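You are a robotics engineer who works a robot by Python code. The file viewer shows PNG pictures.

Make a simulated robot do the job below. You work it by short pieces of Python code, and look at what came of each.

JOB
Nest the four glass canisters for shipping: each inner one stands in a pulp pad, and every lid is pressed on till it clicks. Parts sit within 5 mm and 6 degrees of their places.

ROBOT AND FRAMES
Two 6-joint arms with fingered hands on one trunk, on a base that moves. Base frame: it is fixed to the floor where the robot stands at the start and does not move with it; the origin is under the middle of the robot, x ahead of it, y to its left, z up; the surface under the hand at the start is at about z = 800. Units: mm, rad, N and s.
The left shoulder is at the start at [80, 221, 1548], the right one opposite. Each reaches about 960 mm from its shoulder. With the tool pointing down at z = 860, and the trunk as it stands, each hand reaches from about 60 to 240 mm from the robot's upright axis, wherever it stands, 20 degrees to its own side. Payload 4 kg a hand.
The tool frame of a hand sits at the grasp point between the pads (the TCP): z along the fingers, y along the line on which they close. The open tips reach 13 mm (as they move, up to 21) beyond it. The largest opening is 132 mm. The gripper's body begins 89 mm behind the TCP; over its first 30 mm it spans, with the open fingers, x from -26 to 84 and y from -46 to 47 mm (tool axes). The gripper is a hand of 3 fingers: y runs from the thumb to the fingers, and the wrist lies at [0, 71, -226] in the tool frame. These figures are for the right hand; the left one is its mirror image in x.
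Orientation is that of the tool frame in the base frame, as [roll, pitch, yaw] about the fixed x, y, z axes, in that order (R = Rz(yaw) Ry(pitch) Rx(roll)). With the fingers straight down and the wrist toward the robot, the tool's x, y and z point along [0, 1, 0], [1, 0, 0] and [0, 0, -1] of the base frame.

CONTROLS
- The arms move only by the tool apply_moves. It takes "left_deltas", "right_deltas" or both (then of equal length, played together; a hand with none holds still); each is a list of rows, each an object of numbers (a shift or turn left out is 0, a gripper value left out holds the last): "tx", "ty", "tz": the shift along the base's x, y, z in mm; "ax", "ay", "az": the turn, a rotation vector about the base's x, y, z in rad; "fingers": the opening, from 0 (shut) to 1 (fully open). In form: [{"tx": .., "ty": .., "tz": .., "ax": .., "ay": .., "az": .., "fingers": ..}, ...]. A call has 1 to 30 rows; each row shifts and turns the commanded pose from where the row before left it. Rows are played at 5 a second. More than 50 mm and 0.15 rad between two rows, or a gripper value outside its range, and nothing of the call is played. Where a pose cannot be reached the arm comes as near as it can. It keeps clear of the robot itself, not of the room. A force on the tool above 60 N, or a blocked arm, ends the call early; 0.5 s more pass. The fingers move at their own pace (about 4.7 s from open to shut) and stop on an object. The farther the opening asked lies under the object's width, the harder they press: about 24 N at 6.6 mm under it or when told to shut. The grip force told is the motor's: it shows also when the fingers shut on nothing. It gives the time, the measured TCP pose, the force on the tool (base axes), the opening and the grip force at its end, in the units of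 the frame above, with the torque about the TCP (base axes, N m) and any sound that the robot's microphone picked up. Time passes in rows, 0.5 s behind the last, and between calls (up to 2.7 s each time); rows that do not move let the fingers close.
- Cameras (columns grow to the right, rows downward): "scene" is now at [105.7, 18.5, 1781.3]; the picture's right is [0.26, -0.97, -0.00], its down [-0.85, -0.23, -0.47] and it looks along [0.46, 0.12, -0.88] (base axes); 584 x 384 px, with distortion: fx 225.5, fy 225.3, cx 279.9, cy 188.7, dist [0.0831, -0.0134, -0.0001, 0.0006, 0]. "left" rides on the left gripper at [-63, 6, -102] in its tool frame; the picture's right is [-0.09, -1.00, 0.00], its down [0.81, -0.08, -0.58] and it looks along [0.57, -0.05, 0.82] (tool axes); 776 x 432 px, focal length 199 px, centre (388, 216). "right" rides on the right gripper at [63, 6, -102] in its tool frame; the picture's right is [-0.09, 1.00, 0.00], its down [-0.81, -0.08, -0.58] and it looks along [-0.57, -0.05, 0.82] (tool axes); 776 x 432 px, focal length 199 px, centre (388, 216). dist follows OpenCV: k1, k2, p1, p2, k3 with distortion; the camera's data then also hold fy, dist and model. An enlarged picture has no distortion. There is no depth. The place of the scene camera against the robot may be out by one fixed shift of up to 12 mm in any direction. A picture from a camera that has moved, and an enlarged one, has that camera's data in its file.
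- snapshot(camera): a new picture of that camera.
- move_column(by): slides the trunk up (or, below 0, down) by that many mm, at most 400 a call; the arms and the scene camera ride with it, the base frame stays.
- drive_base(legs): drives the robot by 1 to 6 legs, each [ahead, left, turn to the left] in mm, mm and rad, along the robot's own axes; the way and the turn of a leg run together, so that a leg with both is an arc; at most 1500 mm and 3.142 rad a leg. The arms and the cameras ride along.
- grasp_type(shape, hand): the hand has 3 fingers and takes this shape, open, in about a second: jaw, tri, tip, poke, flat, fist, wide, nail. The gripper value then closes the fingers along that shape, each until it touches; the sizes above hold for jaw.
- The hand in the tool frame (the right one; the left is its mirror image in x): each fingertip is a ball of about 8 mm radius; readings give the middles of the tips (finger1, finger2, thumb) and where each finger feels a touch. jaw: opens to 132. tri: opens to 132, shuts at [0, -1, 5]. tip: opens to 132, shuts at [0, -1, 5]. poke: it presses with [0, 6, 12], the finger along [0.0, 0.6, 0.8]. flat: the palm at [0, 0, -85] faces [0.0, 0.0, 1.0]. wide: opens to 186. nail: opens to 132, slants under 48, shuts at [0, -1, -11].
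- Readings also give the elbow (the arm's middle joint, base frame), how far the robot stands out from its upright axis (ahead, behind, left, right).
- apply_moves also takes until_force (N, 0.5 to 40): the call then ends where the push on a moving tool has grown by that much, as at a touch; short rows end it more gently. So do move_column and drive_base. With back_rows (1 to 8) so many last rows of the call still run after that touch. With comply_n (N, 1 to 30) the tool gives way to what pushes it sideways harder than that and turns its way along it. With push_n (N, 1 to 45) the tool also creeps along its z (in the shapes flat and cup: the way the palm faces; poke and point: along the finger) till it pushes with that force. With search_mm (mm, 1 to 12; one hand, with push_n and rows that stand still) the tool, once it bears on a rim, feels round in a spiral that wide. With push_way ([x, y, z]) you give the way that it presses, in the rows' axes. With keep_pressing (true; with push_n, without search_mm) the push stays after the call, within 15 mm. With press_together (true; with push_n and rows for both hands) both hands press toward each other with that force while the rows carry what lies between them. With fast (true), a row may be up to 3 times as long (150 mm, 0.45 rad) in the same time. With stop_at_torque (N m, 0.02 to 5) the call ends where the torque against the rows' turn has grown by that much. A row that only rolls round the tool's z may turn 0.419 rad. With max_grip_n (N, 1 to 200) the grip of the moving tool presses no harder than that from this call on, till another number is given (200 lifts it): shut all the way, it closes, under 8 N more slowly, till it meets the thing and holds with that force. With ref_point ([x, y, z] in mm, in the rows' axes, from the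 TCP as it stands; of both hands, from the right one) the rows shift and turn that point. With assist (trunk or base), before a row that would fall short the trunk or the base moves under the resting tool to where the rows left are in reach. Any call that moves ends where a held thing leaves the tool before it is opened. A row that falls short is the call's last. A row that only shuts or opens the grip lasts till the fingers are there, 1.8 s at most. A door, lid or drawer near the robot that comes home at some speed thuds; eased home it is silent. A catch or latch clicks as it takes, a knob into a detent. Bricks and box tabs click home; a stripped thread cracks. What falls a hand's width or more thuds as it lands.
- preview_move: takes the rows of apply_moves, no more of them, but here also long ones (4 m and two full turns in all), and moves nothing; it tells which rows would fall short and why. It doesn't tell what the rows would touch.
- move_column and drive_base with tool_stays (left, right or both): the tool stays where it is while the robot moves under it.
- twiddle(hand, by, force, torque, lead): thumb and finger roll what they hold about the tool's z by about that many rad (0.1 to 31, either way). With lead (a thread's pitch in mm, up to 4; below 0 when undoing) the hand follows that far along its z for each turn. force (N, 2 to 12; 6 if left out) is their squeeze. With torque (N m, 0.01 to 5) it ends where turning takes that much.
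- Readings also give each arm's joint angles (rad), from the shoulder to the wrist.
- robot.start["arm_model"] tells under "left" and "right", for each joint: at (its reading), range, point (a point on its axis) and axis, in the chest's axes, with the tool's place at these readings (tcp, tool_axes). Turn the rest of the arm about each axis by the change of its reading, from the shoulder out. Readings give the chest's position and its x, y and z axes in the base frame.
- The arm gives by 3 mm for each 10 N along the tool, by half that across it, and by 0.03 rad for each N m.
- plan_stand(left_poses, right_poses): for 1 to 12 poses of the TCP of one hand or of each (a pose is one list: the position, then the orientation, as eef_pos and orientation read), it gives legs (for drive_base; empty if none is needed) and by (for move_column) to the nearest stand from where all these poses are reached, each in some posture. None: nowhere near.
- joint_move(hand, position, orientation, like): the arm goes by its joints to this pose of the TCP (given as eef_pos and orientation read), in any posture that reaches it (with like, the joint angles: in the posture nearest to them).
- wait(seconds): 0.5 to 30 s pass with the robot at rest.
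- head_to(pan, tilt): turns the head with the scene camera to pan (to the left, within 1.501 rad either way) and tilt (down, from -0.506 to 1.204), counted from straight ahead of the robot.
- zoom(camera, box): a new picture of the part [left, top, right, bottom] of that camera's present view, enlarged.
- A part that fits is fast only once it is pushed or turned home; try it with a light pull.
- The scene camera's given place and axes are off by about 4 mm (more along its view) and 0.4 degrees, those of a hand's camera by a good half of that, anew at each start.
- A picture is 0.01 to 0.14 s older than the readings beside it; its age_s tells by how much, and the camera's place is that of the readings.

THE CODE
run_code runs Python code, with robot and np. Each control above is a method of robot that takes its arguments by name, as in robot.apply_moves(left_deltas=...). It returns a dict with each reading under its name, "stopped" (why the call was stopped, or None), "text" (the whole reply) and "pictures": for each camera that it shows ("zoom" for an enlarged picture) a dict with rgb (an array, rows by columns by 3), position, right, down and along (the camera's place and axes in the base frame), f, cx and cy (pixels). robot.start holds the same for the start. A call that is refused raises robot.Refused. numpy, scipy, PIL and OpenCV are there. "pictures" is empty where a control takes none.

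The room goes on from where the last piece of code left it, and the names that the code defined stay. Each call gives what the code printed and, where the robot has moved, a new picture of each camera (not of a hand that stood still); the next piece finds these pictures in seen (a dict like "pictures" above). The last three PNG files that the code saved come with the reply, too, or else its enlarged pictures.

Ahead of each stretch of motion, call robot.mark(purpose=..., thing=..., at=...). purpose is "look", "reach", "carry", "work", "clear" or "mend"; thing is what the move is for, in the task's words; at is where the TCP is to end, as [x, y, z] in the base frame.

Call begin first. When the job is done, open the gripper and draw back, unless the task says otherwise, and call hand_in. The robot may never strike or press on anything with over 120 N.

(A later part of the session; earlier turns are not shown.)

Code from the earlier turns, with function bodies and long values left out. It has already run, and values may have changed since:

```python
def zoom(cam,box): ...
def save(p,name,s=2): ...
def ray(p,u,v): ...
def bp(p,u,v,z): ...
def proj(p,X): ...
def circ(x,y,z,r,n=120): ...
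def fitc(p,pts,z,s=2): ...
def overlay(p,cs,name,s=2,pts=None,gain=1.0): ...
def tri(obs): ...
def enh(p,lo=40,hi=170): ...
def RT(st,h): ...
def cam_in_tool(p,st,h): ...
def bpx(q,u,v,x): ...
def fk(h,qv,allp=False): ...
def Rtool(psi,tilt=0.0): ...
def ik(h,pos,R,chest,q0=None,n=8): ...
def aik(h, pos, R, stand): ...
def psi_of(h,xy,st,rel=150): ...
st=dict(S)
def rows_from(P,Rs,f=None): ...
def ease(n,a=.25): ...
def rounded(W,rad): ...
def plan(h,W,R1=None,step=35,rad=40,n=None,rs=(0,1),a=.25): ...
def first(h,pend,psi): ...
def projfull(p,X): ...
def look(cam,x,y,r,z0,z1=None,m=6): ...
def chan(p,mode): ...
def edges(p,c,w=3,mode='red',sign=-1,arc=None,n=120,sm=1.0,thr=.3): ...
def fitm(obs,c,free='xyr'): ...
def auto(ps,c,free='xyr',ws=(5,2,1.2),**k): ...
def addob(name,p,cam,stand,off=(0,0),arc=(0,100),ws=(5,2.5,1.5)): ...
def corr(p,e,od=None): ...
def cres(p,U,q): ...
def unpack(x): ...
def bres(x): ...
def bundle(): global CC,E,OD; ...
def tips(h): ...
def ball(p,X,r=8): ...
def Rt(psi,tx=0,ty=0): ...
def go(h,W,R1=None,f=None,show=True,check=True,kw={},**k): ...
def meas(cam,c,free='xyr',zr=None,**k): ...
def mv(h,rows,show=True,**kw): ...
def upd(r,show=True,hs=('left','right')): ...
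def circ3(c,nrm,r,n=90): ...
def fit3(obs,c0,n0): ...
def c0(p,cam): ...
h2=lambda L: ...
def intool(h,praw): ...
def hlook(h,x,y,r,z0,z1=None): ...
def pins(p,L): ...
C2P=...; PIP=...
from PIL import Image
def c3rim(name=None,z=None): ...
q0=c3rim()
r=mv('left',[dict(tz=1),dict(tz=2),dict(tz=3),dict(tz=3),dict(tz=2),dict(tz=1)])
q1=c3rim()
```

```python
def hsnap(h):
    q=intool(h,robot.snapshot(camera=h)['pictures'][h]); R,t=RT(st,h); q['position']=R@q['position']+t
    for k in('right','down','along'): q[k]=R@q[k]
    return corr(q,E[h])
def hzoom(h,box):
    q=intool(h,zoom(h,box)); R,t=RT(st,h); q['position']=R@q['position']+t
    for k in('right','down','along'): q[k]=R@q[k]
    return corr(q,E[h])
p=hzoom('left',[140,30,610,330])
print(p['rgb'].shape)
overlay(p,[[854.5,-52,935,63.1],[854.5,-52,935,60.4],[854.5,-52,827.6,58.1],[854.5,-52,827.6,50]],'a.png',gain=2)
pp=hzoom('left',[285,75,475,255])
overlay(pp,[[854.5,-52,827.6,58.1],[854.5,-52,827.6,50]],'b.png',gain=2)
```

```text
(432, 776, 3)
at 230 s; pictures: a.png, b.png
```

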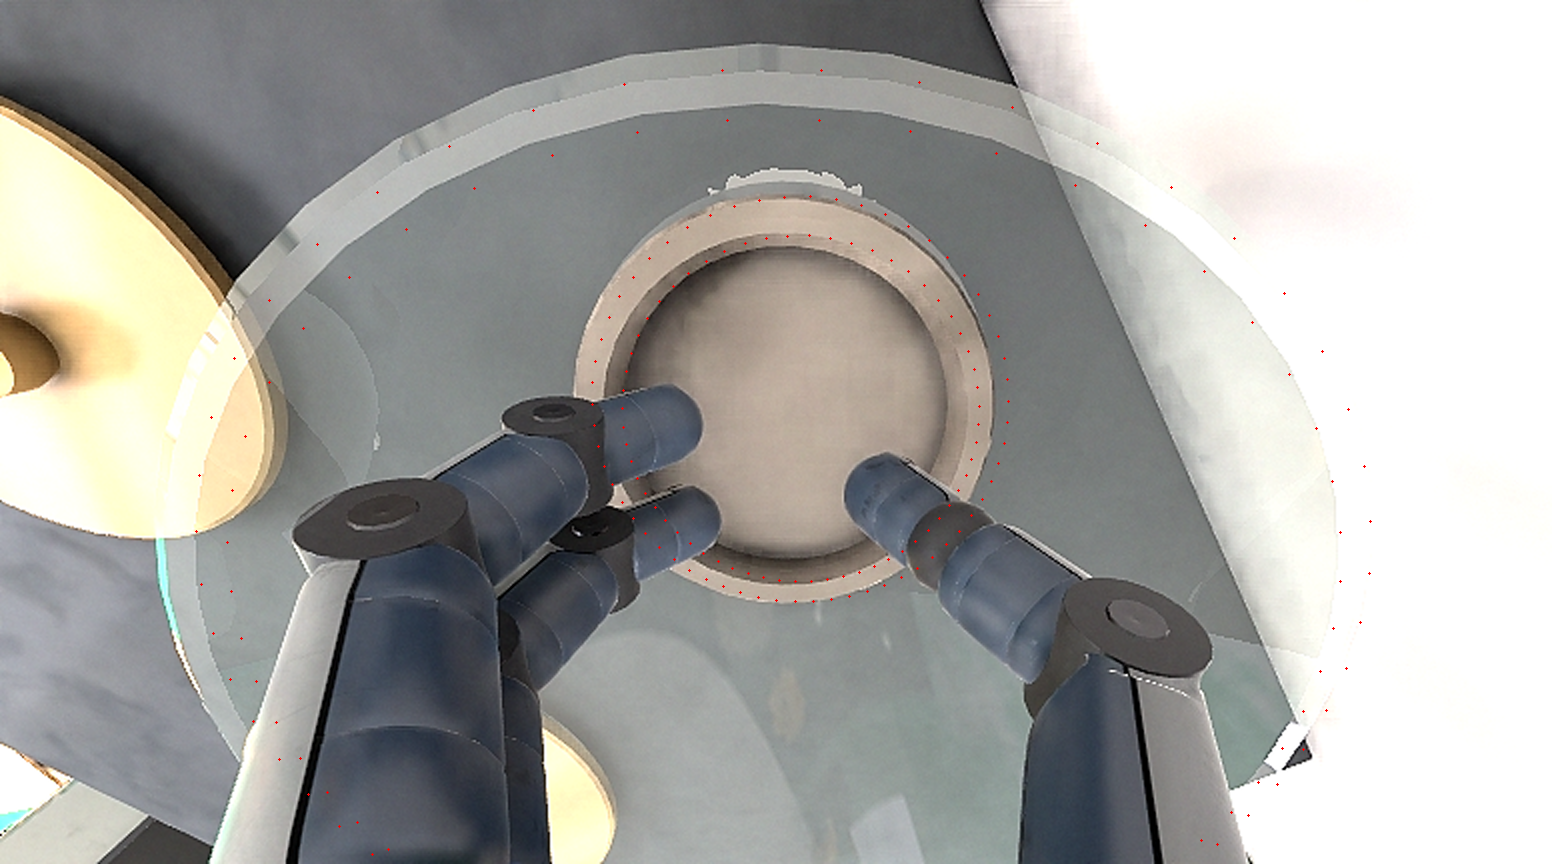

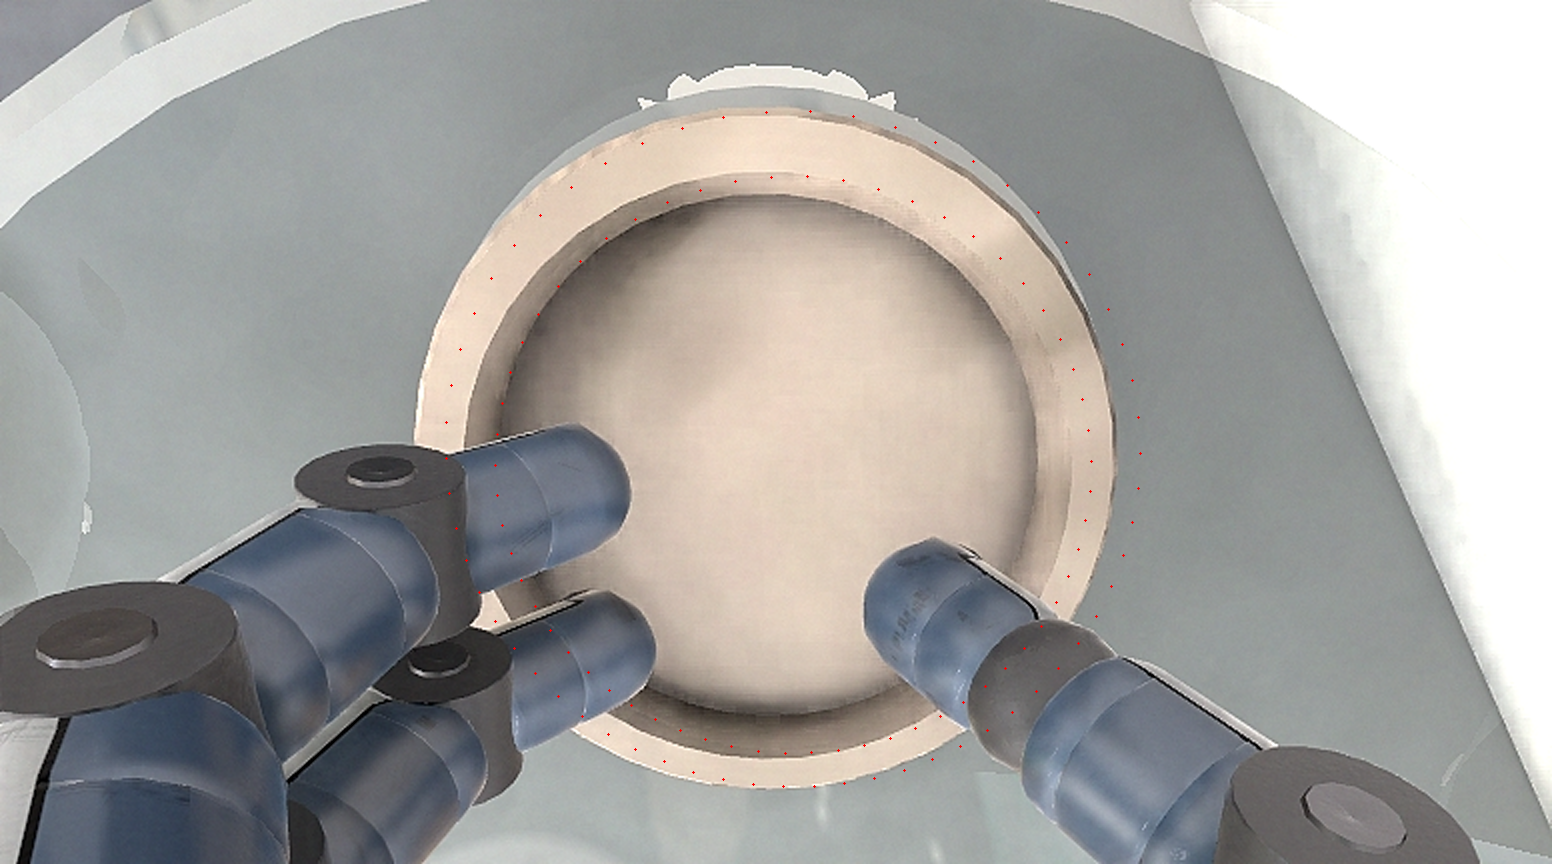

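```python
U=h2([(762,44),(890,54),(630,56),(505,90),(395,140),(300,208),(228,290),(160,470),(158,560),(175,640),(1020,86),(1335,500),(1335,600),(1318,690)])
c,e=fitm([(p,U)],[854,-50,935,63.1],'xyz'); print(c,e)
rimh=auto(p,c,free='xyz',ws=(1.2,0.8),mode='lum' if False else 'red',sign=0,arc=(0,150)); print(rimh)
padh=auto(pp,[851.5,-49,827.6,58.1],free='xyz',ws=(3,1.5,1),arc=(0,180),mode='warm'); print(padh)
pad2=auto(pp,[padh[0],padh[1],padh[2],50],free='xyr',ws=(1.5,1),sign=1); print(pad2)
overlay(p,[c,[c[0],c[1],c[2],60.4]],'a.png',gain=2)
overlay(pp,[padh[:4],pad2[:4],[padh[0],padh[1],padh[2]-17.6,63.1]],'b.png',gain=2)
R,t=RT(st,'left'); print(t, R.T@(c[:3]-t), R.T@(padh[:3]-t))
r=robot.snapshot(camera='left'); print(r['text'])
```

```text
[852.69 -49.68 935.5   63.1 ] 0.21796220489384766
[851.92 -50.18 936.06  63.1    0.11]
[851.33 -48.84 828.74  58.1    0.1 ]
[851.1  -49.25 828.74  50.5    0.1 ]
[857.8 -49.3 875.8] [ -2.12   3.58 -59.78] [ 8.89  4.76 46.42]
taken
at 232 s; pictures: a.png, b.png
```

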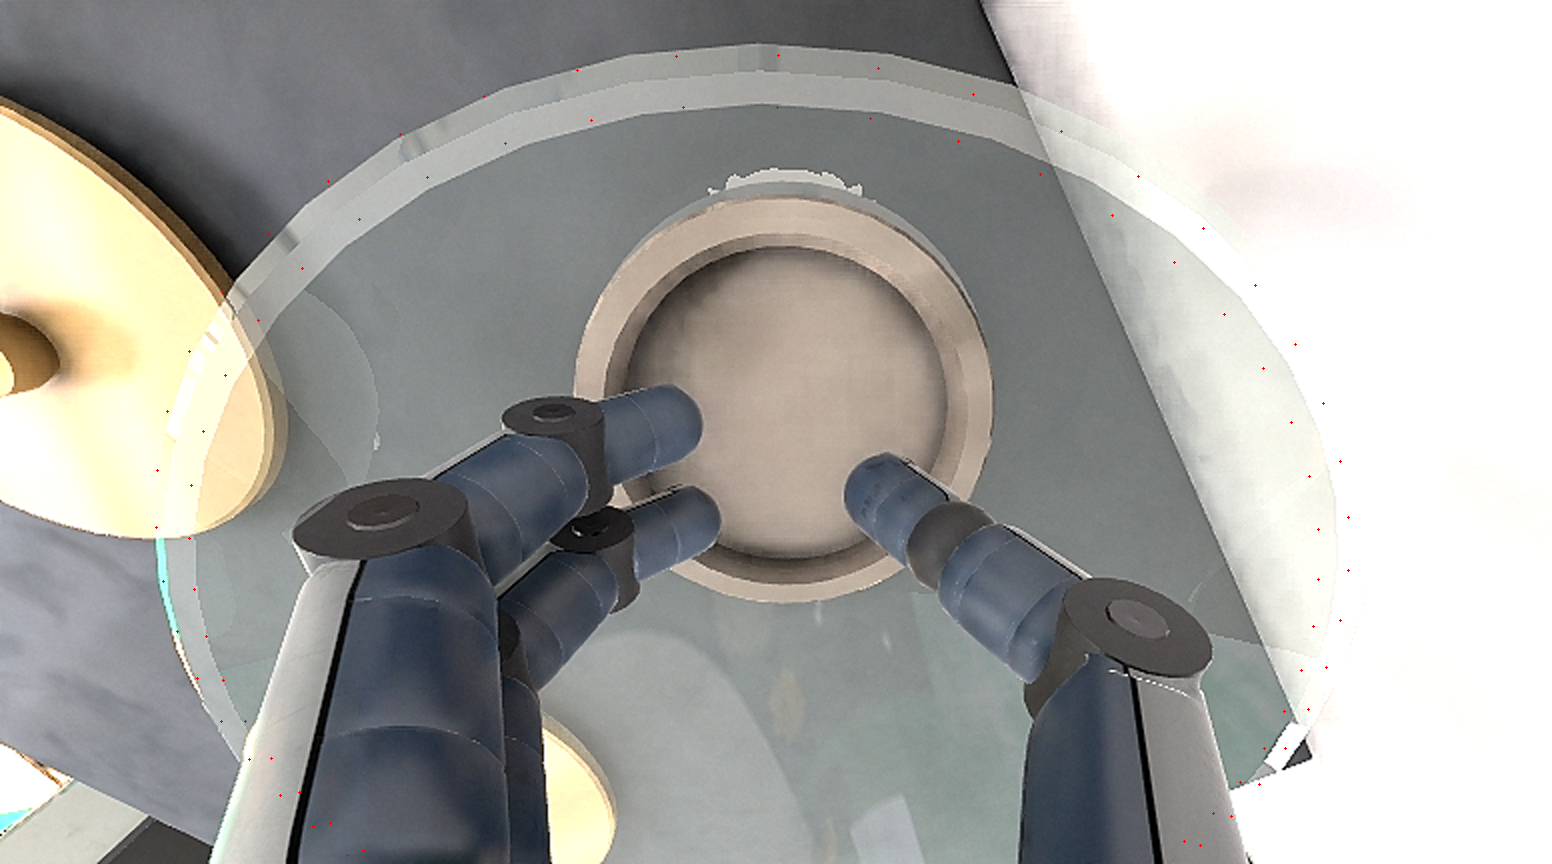

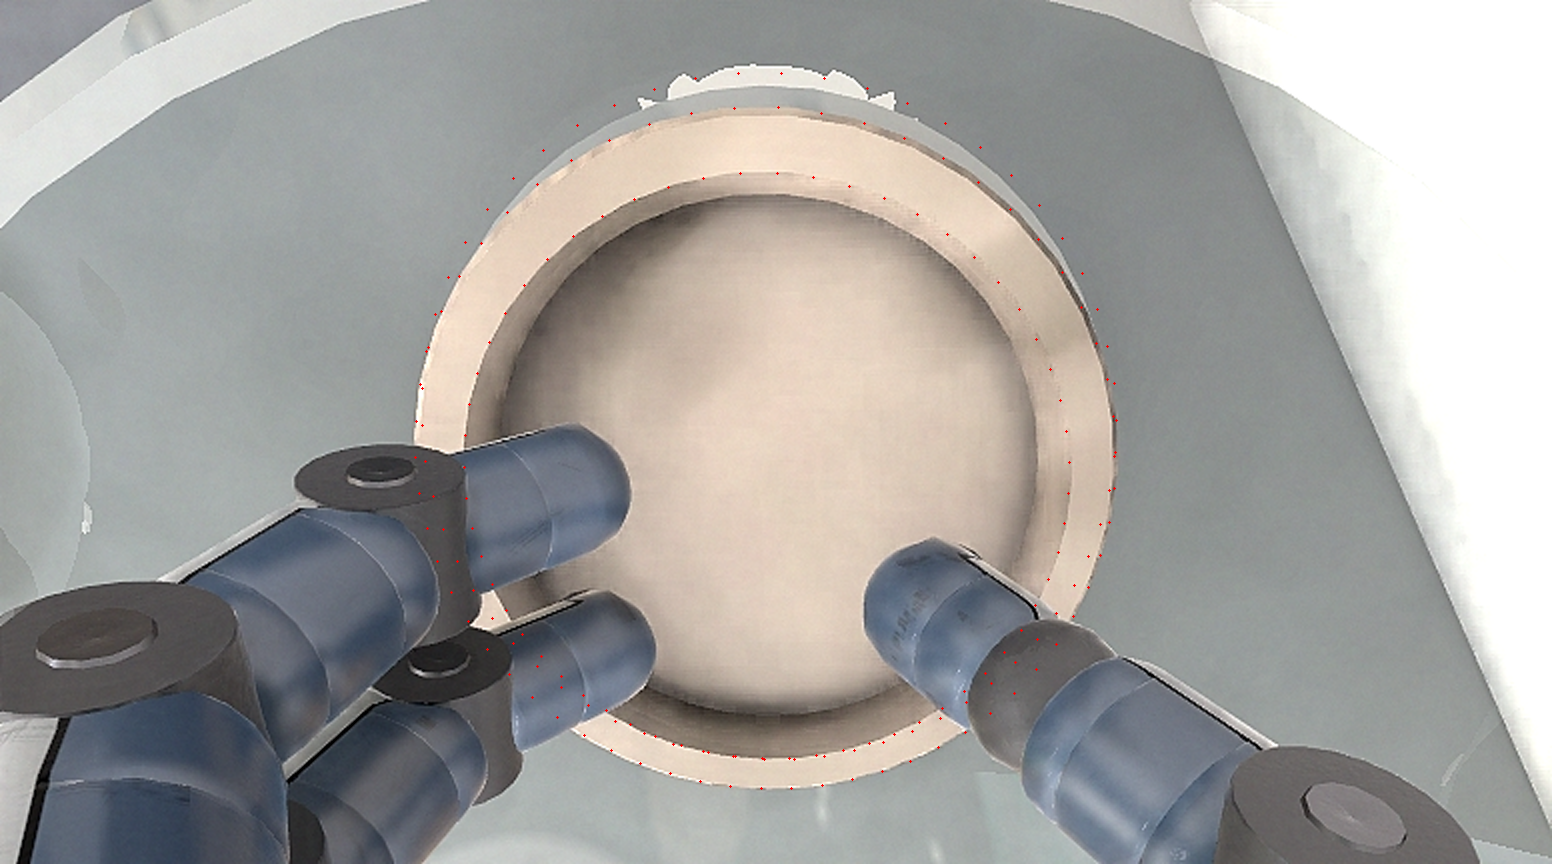

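```python
R,t=RT(st,'left'); oB=R.T@(np.array([851.3,-48.9,811])-t); oR=R.T@(np.array([852.3,-50,935.7])-t); print(oB,oR)
R1=Rt(180,0,-6.3); print(R1@(oR-oB))
T=np.array([642.3,374,984])-R1@oB; print(T)
robot.mark(purpose='carry',thing='third canister',at=[float(T[0]),float(T[1]),874])
r=go('left',[[848,-40,990],[740,185,1052],T],R1,rad=70,n=30,rs=(.2,.95))
```

```text
[10.73  4.68 64.07] [ -1.64   3.64 -60.02]
[  1.04  -1.32 124.7 ]
[ 646.98  377.64 1048.86]
time_s: 238.2
left_eef_pos: [647.4, 378.0, 1048.5]
left_orientation: [-3.138, 0.11, -1.576]
left_contact_force: [-0.5, 0.2, -4.6]
left_torque: [-0.02, 0.01, -0.04]
left_width: 29.1
left_grasp_force: 0.0
left_fingertips: [[-11.8, 30.0, 5.8], [12.0, 24.8, 4.9], [-1.1, -17.5, 3.6]]
left_touch: [[-12.5, 60.9, -43.8], [14.2, 58.5, -44.1], [0.5, -58.2, -41.4]]
left_joint angles: [0.778, 0.105, 0.0, 2.281, 0.353, -1.742, 2.599]
--
at 238 s; pictures: scene, left
```

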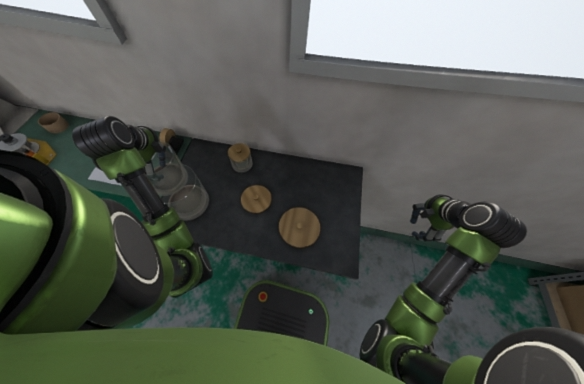

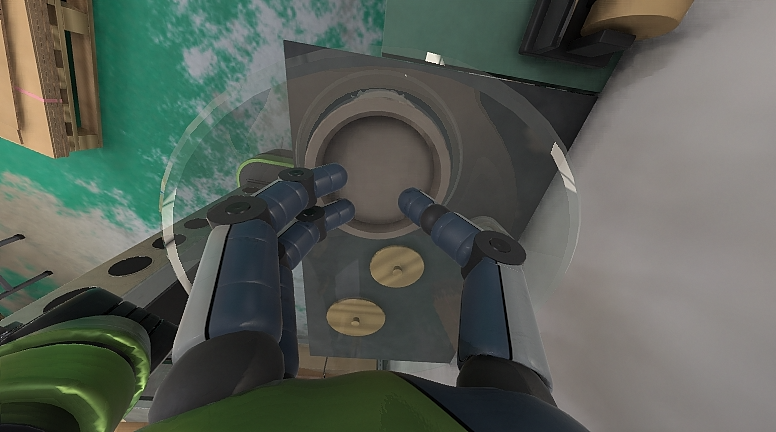

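```python
R,t=RT(st,'left'); B=t+R@oB; Rm=t+R@oR
pp=hzoom('left',[275,55,485,255])
p=hzoom('left',[140,30,610,330])
padh=auto(pp,[B[0],B[1],B[2]+17.6,58.1],free='xyz',ws=(3,1.5,1),arc=(0,180),mode='warm'); print(B,padh)
rimh=auto(p,[Rm[0],Rm[1],Rm[2],63.1],free='xyz',ws=(1.5,0.8),sign=0,arc=(0,150)); print(Rm,rimh)
overlay(pp,[padh[:4],[642.85,374,965.9,80],[642.85,374,965.9,77.3]],'b.png',gain=2)
overlay(p,[rimh[:4]],'a.png',gain=2)
s=corr(look('scene',642,374,90,800,1110),E['scene'])
overlay(s,[[640.3,375.8,963.3,80],[padh[0]-2.5,padh[1]+2,padh[2],58.1]],'c.png',gain=1.6)
```

```text
[642.94 374.39 983.63] [ 642.75  374.58 1001.32   58.1     0.19]
[ 643.52  373.06 1108.33] [ 643.19  372.92 1108.2    63.1     0.08]
at 242 s; pictures: b.png, a.png, c.png
```

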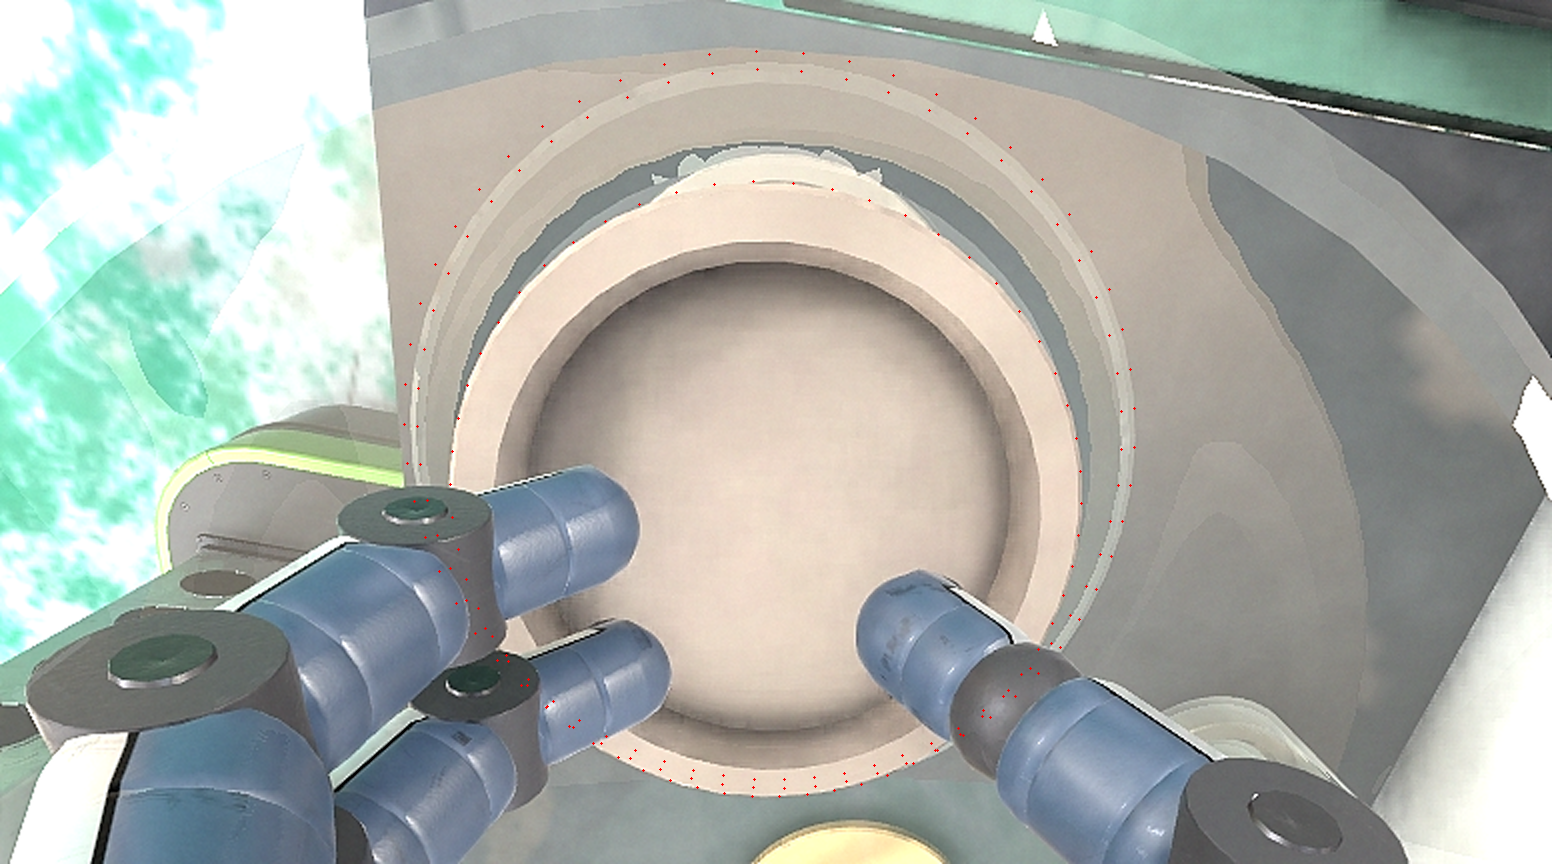

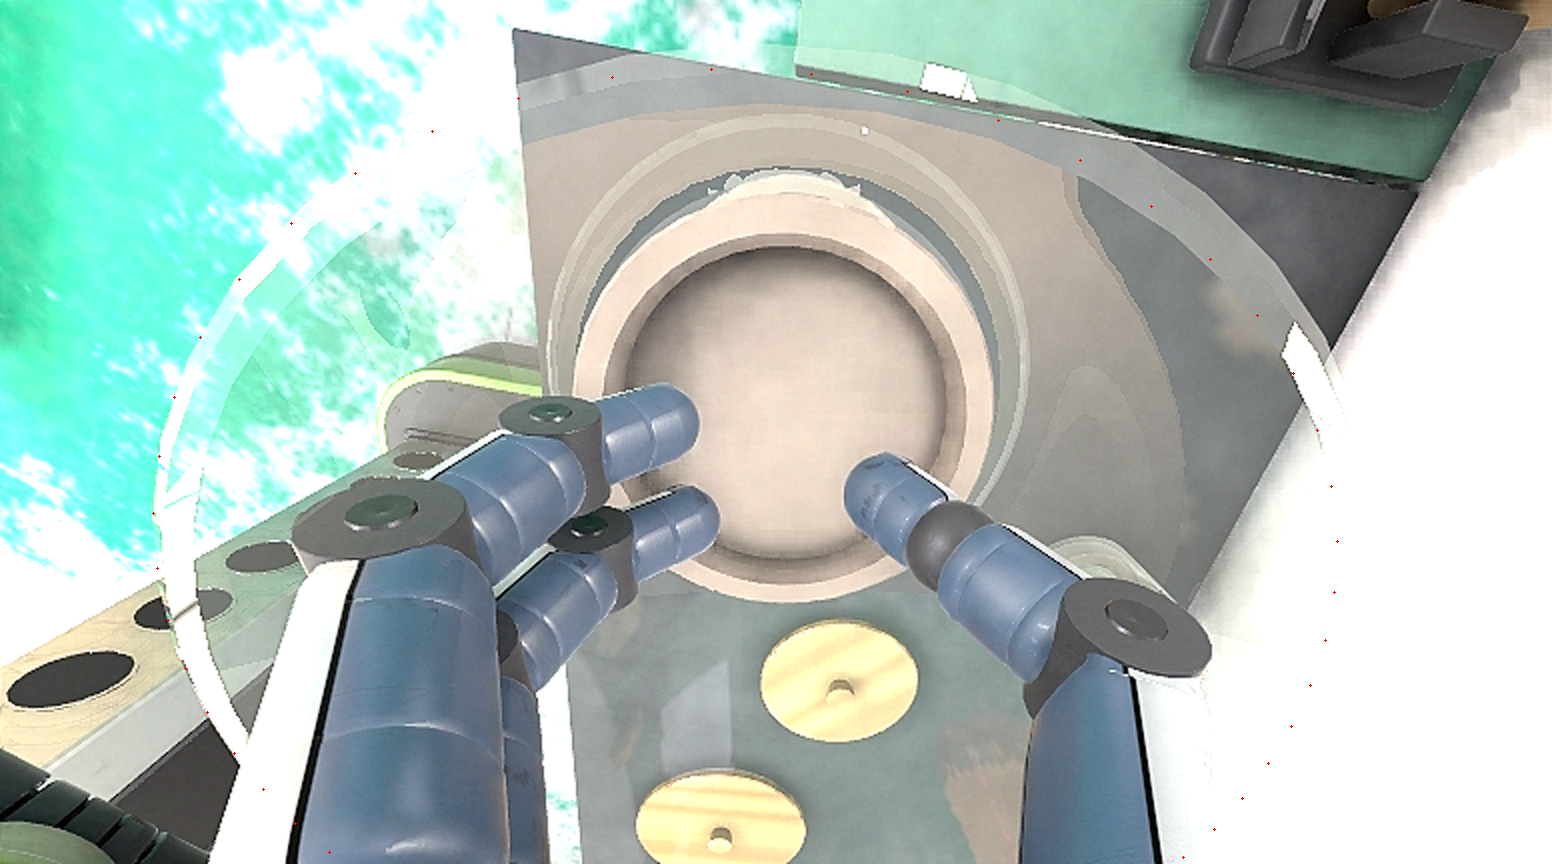

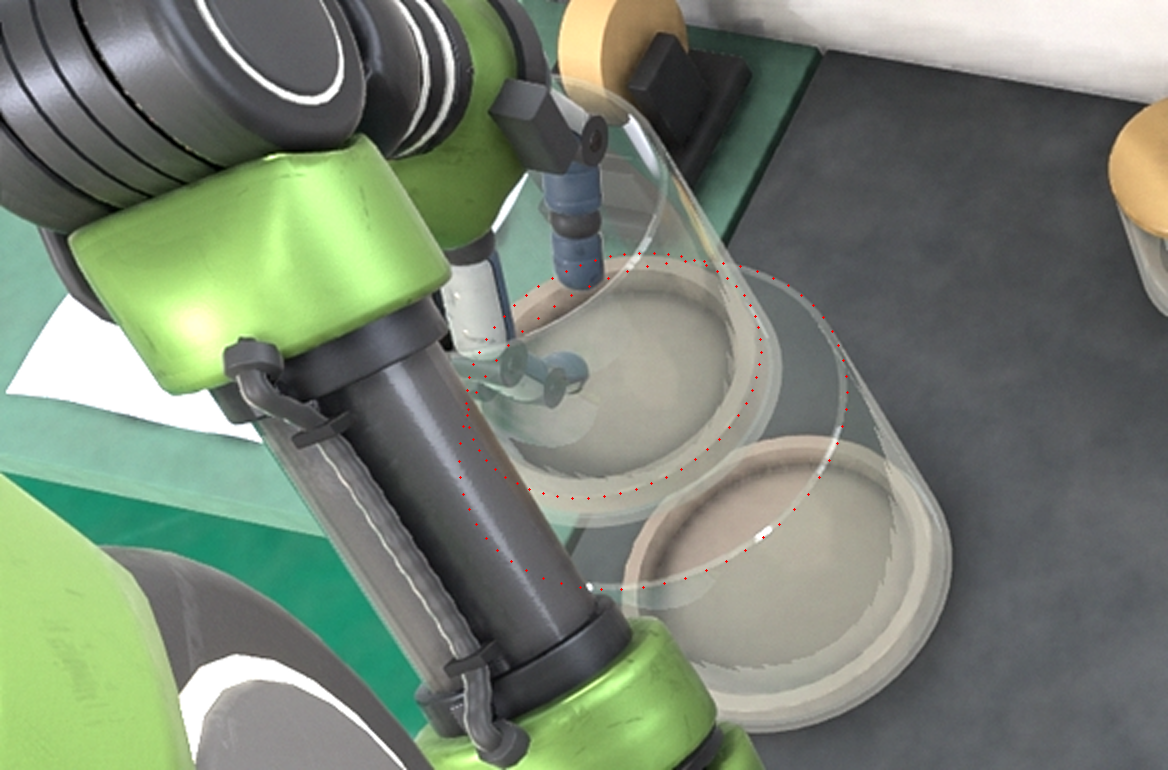

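```python
R1=Rt(180,0,-6.0)
T=np.array([641.8,373.3,828])-R1@oB; print(T)
r=go('left',[T],R1,step=18)
R,t=RT(st,'left'); B=t+R@oB; Rm=t+R@oR; print(B,Rm, st['left_elbow'])
pp=hzoom('left',[265,45,495,265])
overlay(pp,[[B[0],B[1],B[2]+17.6,58.1],[641.6,373.7,817.6,75],[641.6,373.7,817.6,66.8]],'b.png',gain=2)
s=corr(look('scene',642,374,90,800,1000),E['scene'])
overlay(s,[[640.3,375.8,963.3,80]],'c.png',gain=1.6)
```

```text
[646.48 377.28 892.84]
time_s: 246.4
left_eef_pos: [644.1, 378.4, 895.8]
left_orientation: [3.14, 0.108, -1.568]
left_contact_force: [-0.4, 0.5, -4.6]
left_torque: [0.03, 0.0, 0.01]
left_width: 29.3
left_grasp_force: 0.0
left_fingertips: [[-11.8, 30.0, 5.8], [12.0, 24.8, 4.9], [-1.1, -17.5, 3.6]]
left_touch: [[-12.3, 61.7, -45.2], [13.8, 59.0, -43.9], [-0.4, -56.6, -41.9]]
left_joint angles: [0.778, -0.096, 0.0, 1.998, 0.356, -1.29, 2.442]
--
[639.33 374.62 830.96] [640.57 373.55 955.66] [309.9, 144.0, 1043.4]
at 247 s; pictures: scene, left, b.png, c.png
```

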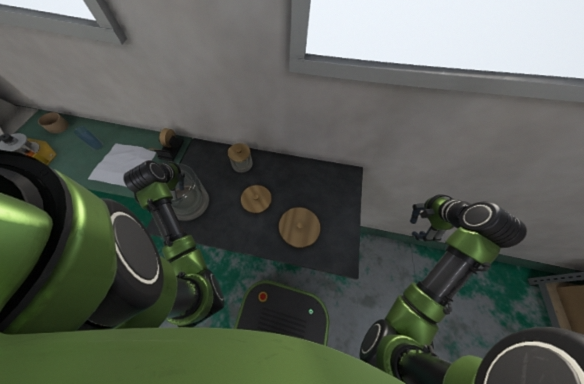

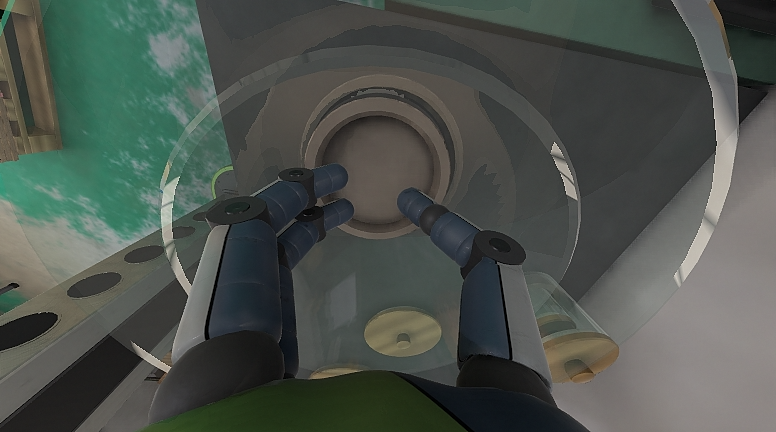

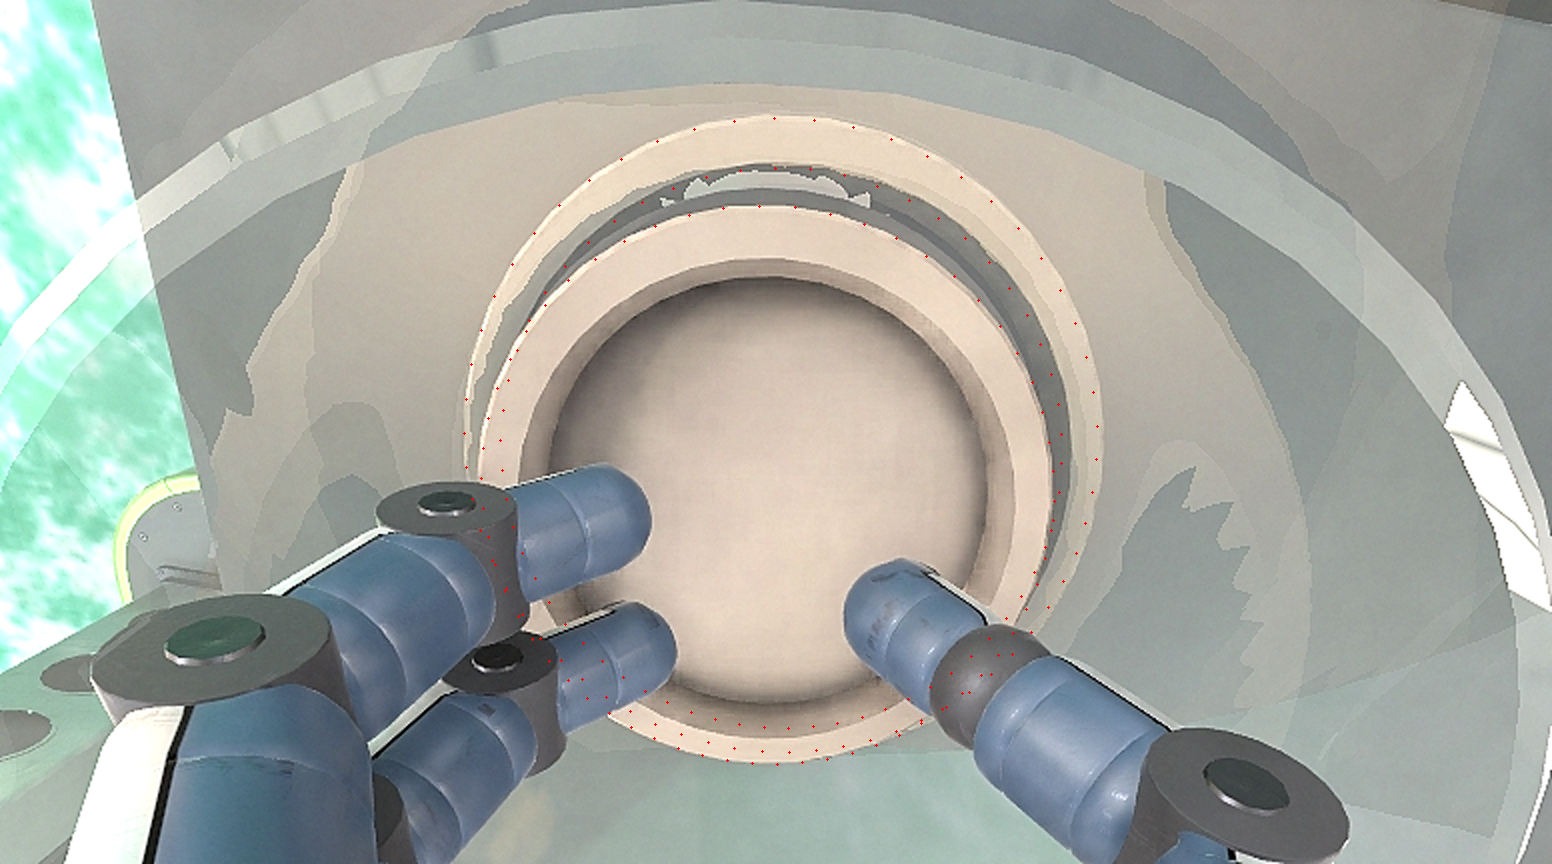

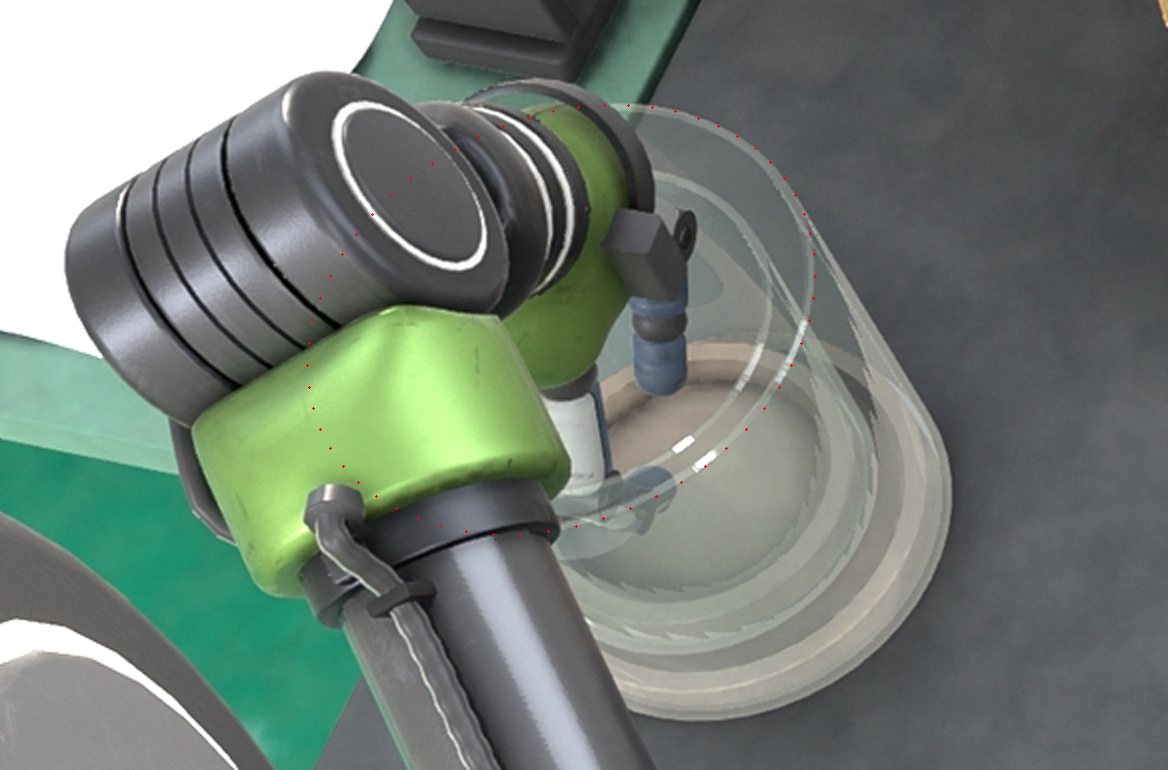

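```python
a=auto(pp,[641.6,373.7,817.6,75],free='xy',ws=(2,1),arc=(0,100),mode='warm'); print(a)
rows=[dict(tx=1.4,ty=-.3,tz=-4)]*2+[dict(tz=-3)]*3+[dict(tz=-1.5)]*8
r=mv('left',rows,until_force=4.5)
R,t=RT(st,'left'); B=t+R@oB; Rm=t+R@oR; print(B,Rm)
pp=hzoom('left',[265,45,495,265])
padh=auto(pp,[B[0],B[1],B[2]+17.6,58.1],free='xyz',ws=(2,1.5,1),arc=(0,180),mode='warm'); print(padh)
overlay(pp,[padh[:4],[a[0],a[1],817.6,75],[a[0],a[1],817.6,66.8]],'b.png',gain=2)
```

```text
[643.22 373.37 817.6   75.     0.17]
time_s: 252.0
left_eef_pos: [648.7, 378.3, 875.5]
left_orientation: [-3.133, 0.103, -1.567]
left_contact_force: [-2.0, 1.7, 1.8]
left_torque: [-0.02, -0.26, 0.02]
left_width: 29.3
left_grasp_force: 0.0
left_fingertips: [[-11.8, 30.0, 5.8], [11.3, 26.7, 5.5], [-1.1, -17.5, 3.6]]
left_touch: [[-12.1, 61.0, -44.9], [14.2, 59.5, -43.7], [-0.2, -56.6, -42.0]]
left_joint angles: [0.777, -0.098, 0.0, 1.941, 0.37, -1.23, 2.423]
stopped in row 11 (left hand): the force on the tool changed by as much as was asked; the commanded pose now lies on the row's line, as far along as the tool got
--
[644.59 374.2  810.63] [644.56 373.75 935.34]
[643.78 374.46 828.51  58.1    0.1 ]
at 252 s; pictures: scene, left, b.png
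```

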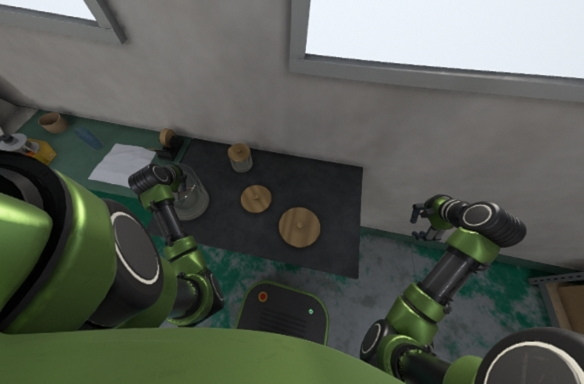

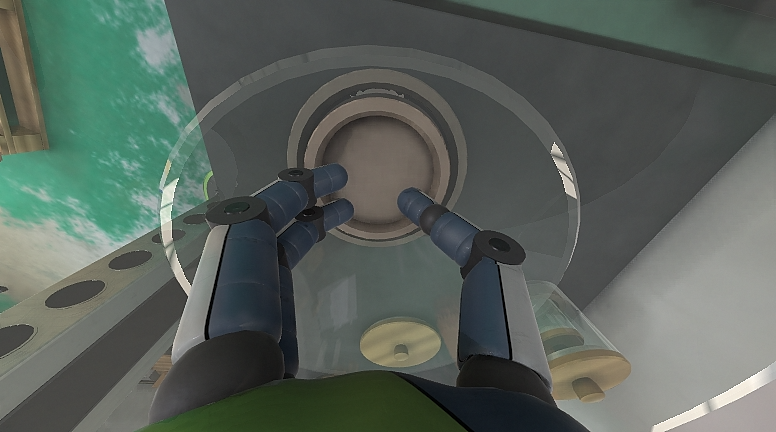

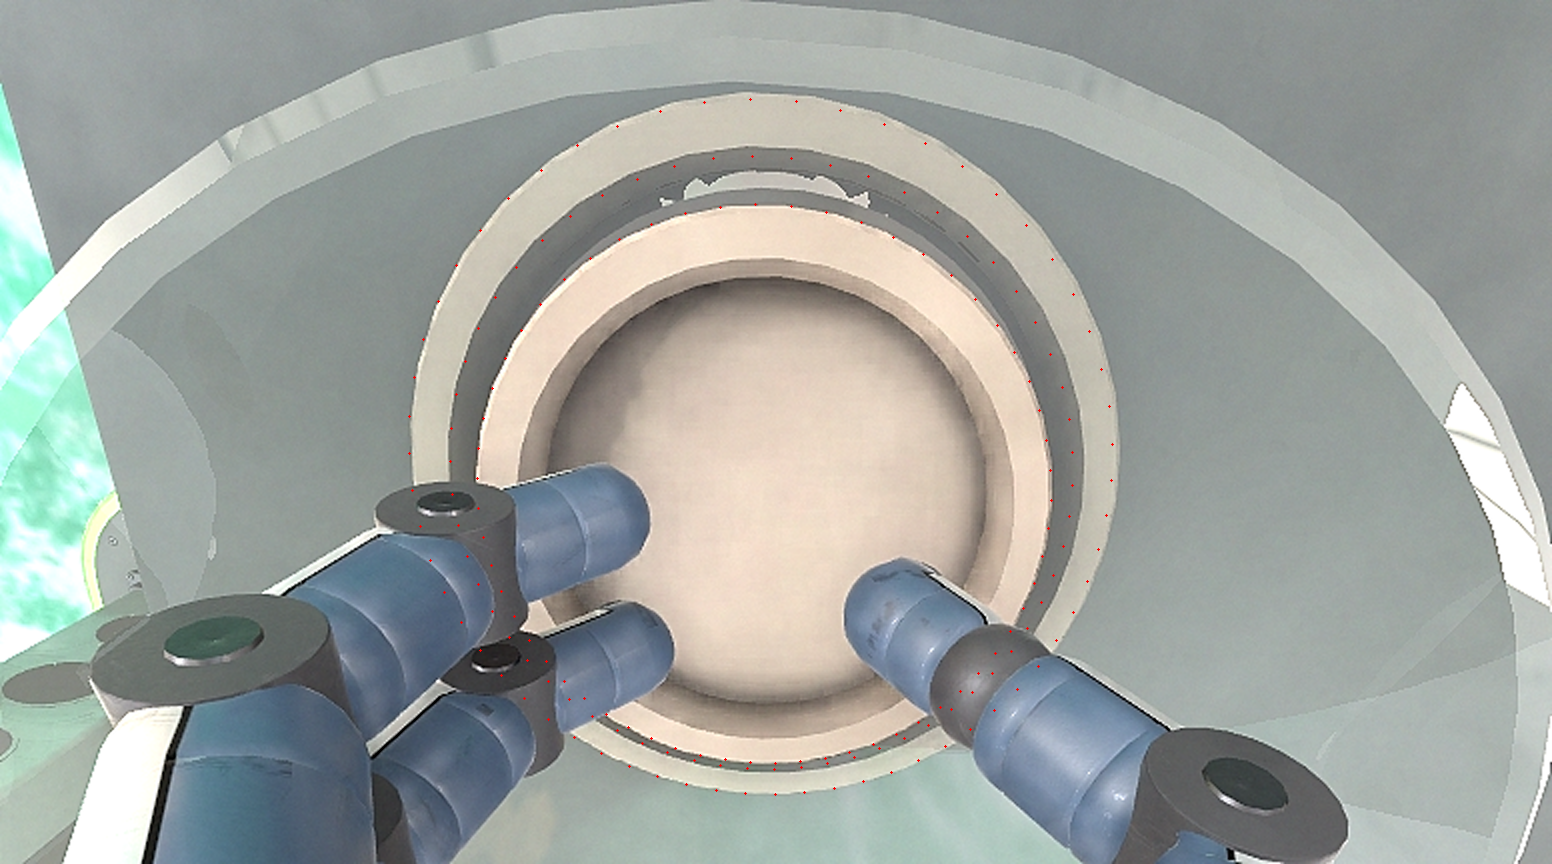

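```python
robot.mark(purpose='clear',thing='third canister',at=[645,378,995])
r=mv('left',[dict(fingers=14/132),{},dict(tx=-1.5,tz=.3),dict(tx=-1.5,tz=.3)])
```

```text
time_s: 254.0
left_eef_pos: [644.8, 378.4, 875.4]
left_orientation: [-3.141, 0.107, -1.566]
left_contact_force: [-0.5, 1.1, 0.3]
left_torque: [0.0, 0.02, 0.01]
left_width: 14.2
left_grasp_force: 0.0
left_fingertips: [[-12.0, 14.7, 5.0], [12.3, 15.6, 4.1], [-0.6, -16.4, 4.4]]
left_joint angles: [0.78, -0.103, 0.0, 1.95, 0.365, -1.239, 2.421]
--
at 254 s; pictures: scene, left
```

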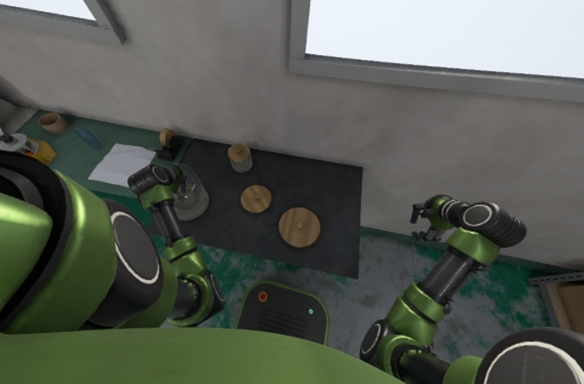

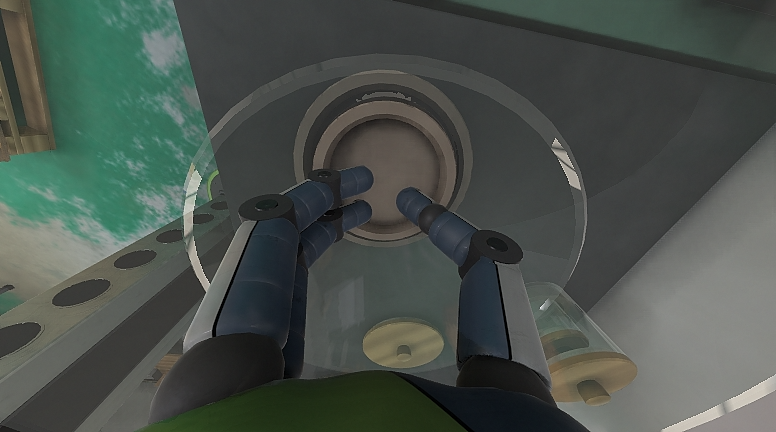

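```python
pp=hzoom('left',[265,45,495,265]); p=hzoom('left',[140,30,610,330])
P2n=auto(pp,[643.8,374.4,828,58.1],free='xyz',ws=(2,1.5,1),arc=(0,180),mode='warm'); print('P2',P2n)
P3n=auto(pp,[643.8,374.4,818.5,75],free='xyz',ws=(2,1.5,1),arc=(0,180),mode='red'); print('P3',P3n)
R3n=auto(p,[643.8,374,934.8,63.1],free='xyz',ws=(1.5,.8),sign=0,arc=(0,150)); print('rim3',R3n)
overlay(p,[P2n[:4],P3n[:4],R3n[:4]],'b.png',gain=2)
print(C2P)
R1=Rt(155); T=np.array([863.9,203.5,892])-R1@np.array([1,2.4,15.9])+[0,0,20]
R,t=RT(st,'left')
robot.mark(purpose='reach',thing='second canister',at=[float(T[0]),float(T[1]),907])
W=[[t[0],t[1]-1,1020],[T[0]-20,T[1]+15,1000],T]
P,Rs=plan('left',W,R1,rad=45,n=22,rs=(.25,.9),a=.3)
print(P.round(0))
f=[14 if (i<8 and P[i][2]<925) else 32 for i in range(1,len(P))]
r=go('left',W,R1,f=f,rad=45,n=22,rs=(.25,.9),a=.3)
p=hlook('left',863.9,203.5,52,885,907); a=auto(p,[863.9,203.5,892,46],free='xyz',arc=(0,150),mode='warm'); R,t=RT(st,'left'); print(a,R.T@(a[:3]-t))
overlay(p,[a[:4]],'a.png',gain=1.5)
s=corr(look('scene',642,374,90,800,970),E['scene'])
overlay(s,[[640.3,375.8,963.3,80]],'c.png',gain=1.6)
```

```text
P2 [645.46 373.3  826.98  58.1    0.09]
P3 [644.36 374.52 817.85  75.     0.09]
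rim3 [644.29 374.45 935.65  63.1    0.11]
[863.91 203.49 892.47  46.     0.02]
[[ 645.  378.  875.]
 [ 645.  378.  878.]
 [ 645.  378.  884.]
 [ 645.  378.  895.]
 [ 645.  378.  911.]
 [ 645.  378.  931.]
 [ 645.  378.  955.]
 [ 645.  377.  984.]
 [ 655.  369. 1009.]
 [ 677.  352. 1017.]
 [ 700.  334. 1015.]
 [ 722.  316. 1012.]
 [ 745.  298. 1010.]
 [ 768.  280. 1008.]
 [ 791.  262. 1006.]
 [ 814.  244. 1003.]
 [ 835.  227.  995.]
 [ 850.  216.  979.]
 [ 857.  210.  961.]
 [ 861.  207.  947.]
 [ 864.  205.  936.]
 [ 866.  204.  930.]
 [ 866.  203.  928.]]
time_s: 258.7
left_eef_pos: [867.5, 203.1, 928.3]
left_orientation: [3.137, 0.004, -2.008]
left_contact_force: [-0.4, 0.6, 0.5]
left_torque: [0.01, 0.01, 0.0]
left_width: 31.2
left_grasp_force: 0.0
left_fingertips: [[-11.7, 24.7, 6.3], [11.8, 24.1, 5.8], [0.3, -24.6, 4.1]]
left_joint angles: [0.288, 0.353, 0.0, 1.545, 0.394, -1.318, 2.536]
--
[864.54 203.1  891.48  46.     0.  ] [ 1.4   2.51 36.83]
at 259 s; pictures: scene, left, b.png, a.png, c.png
```

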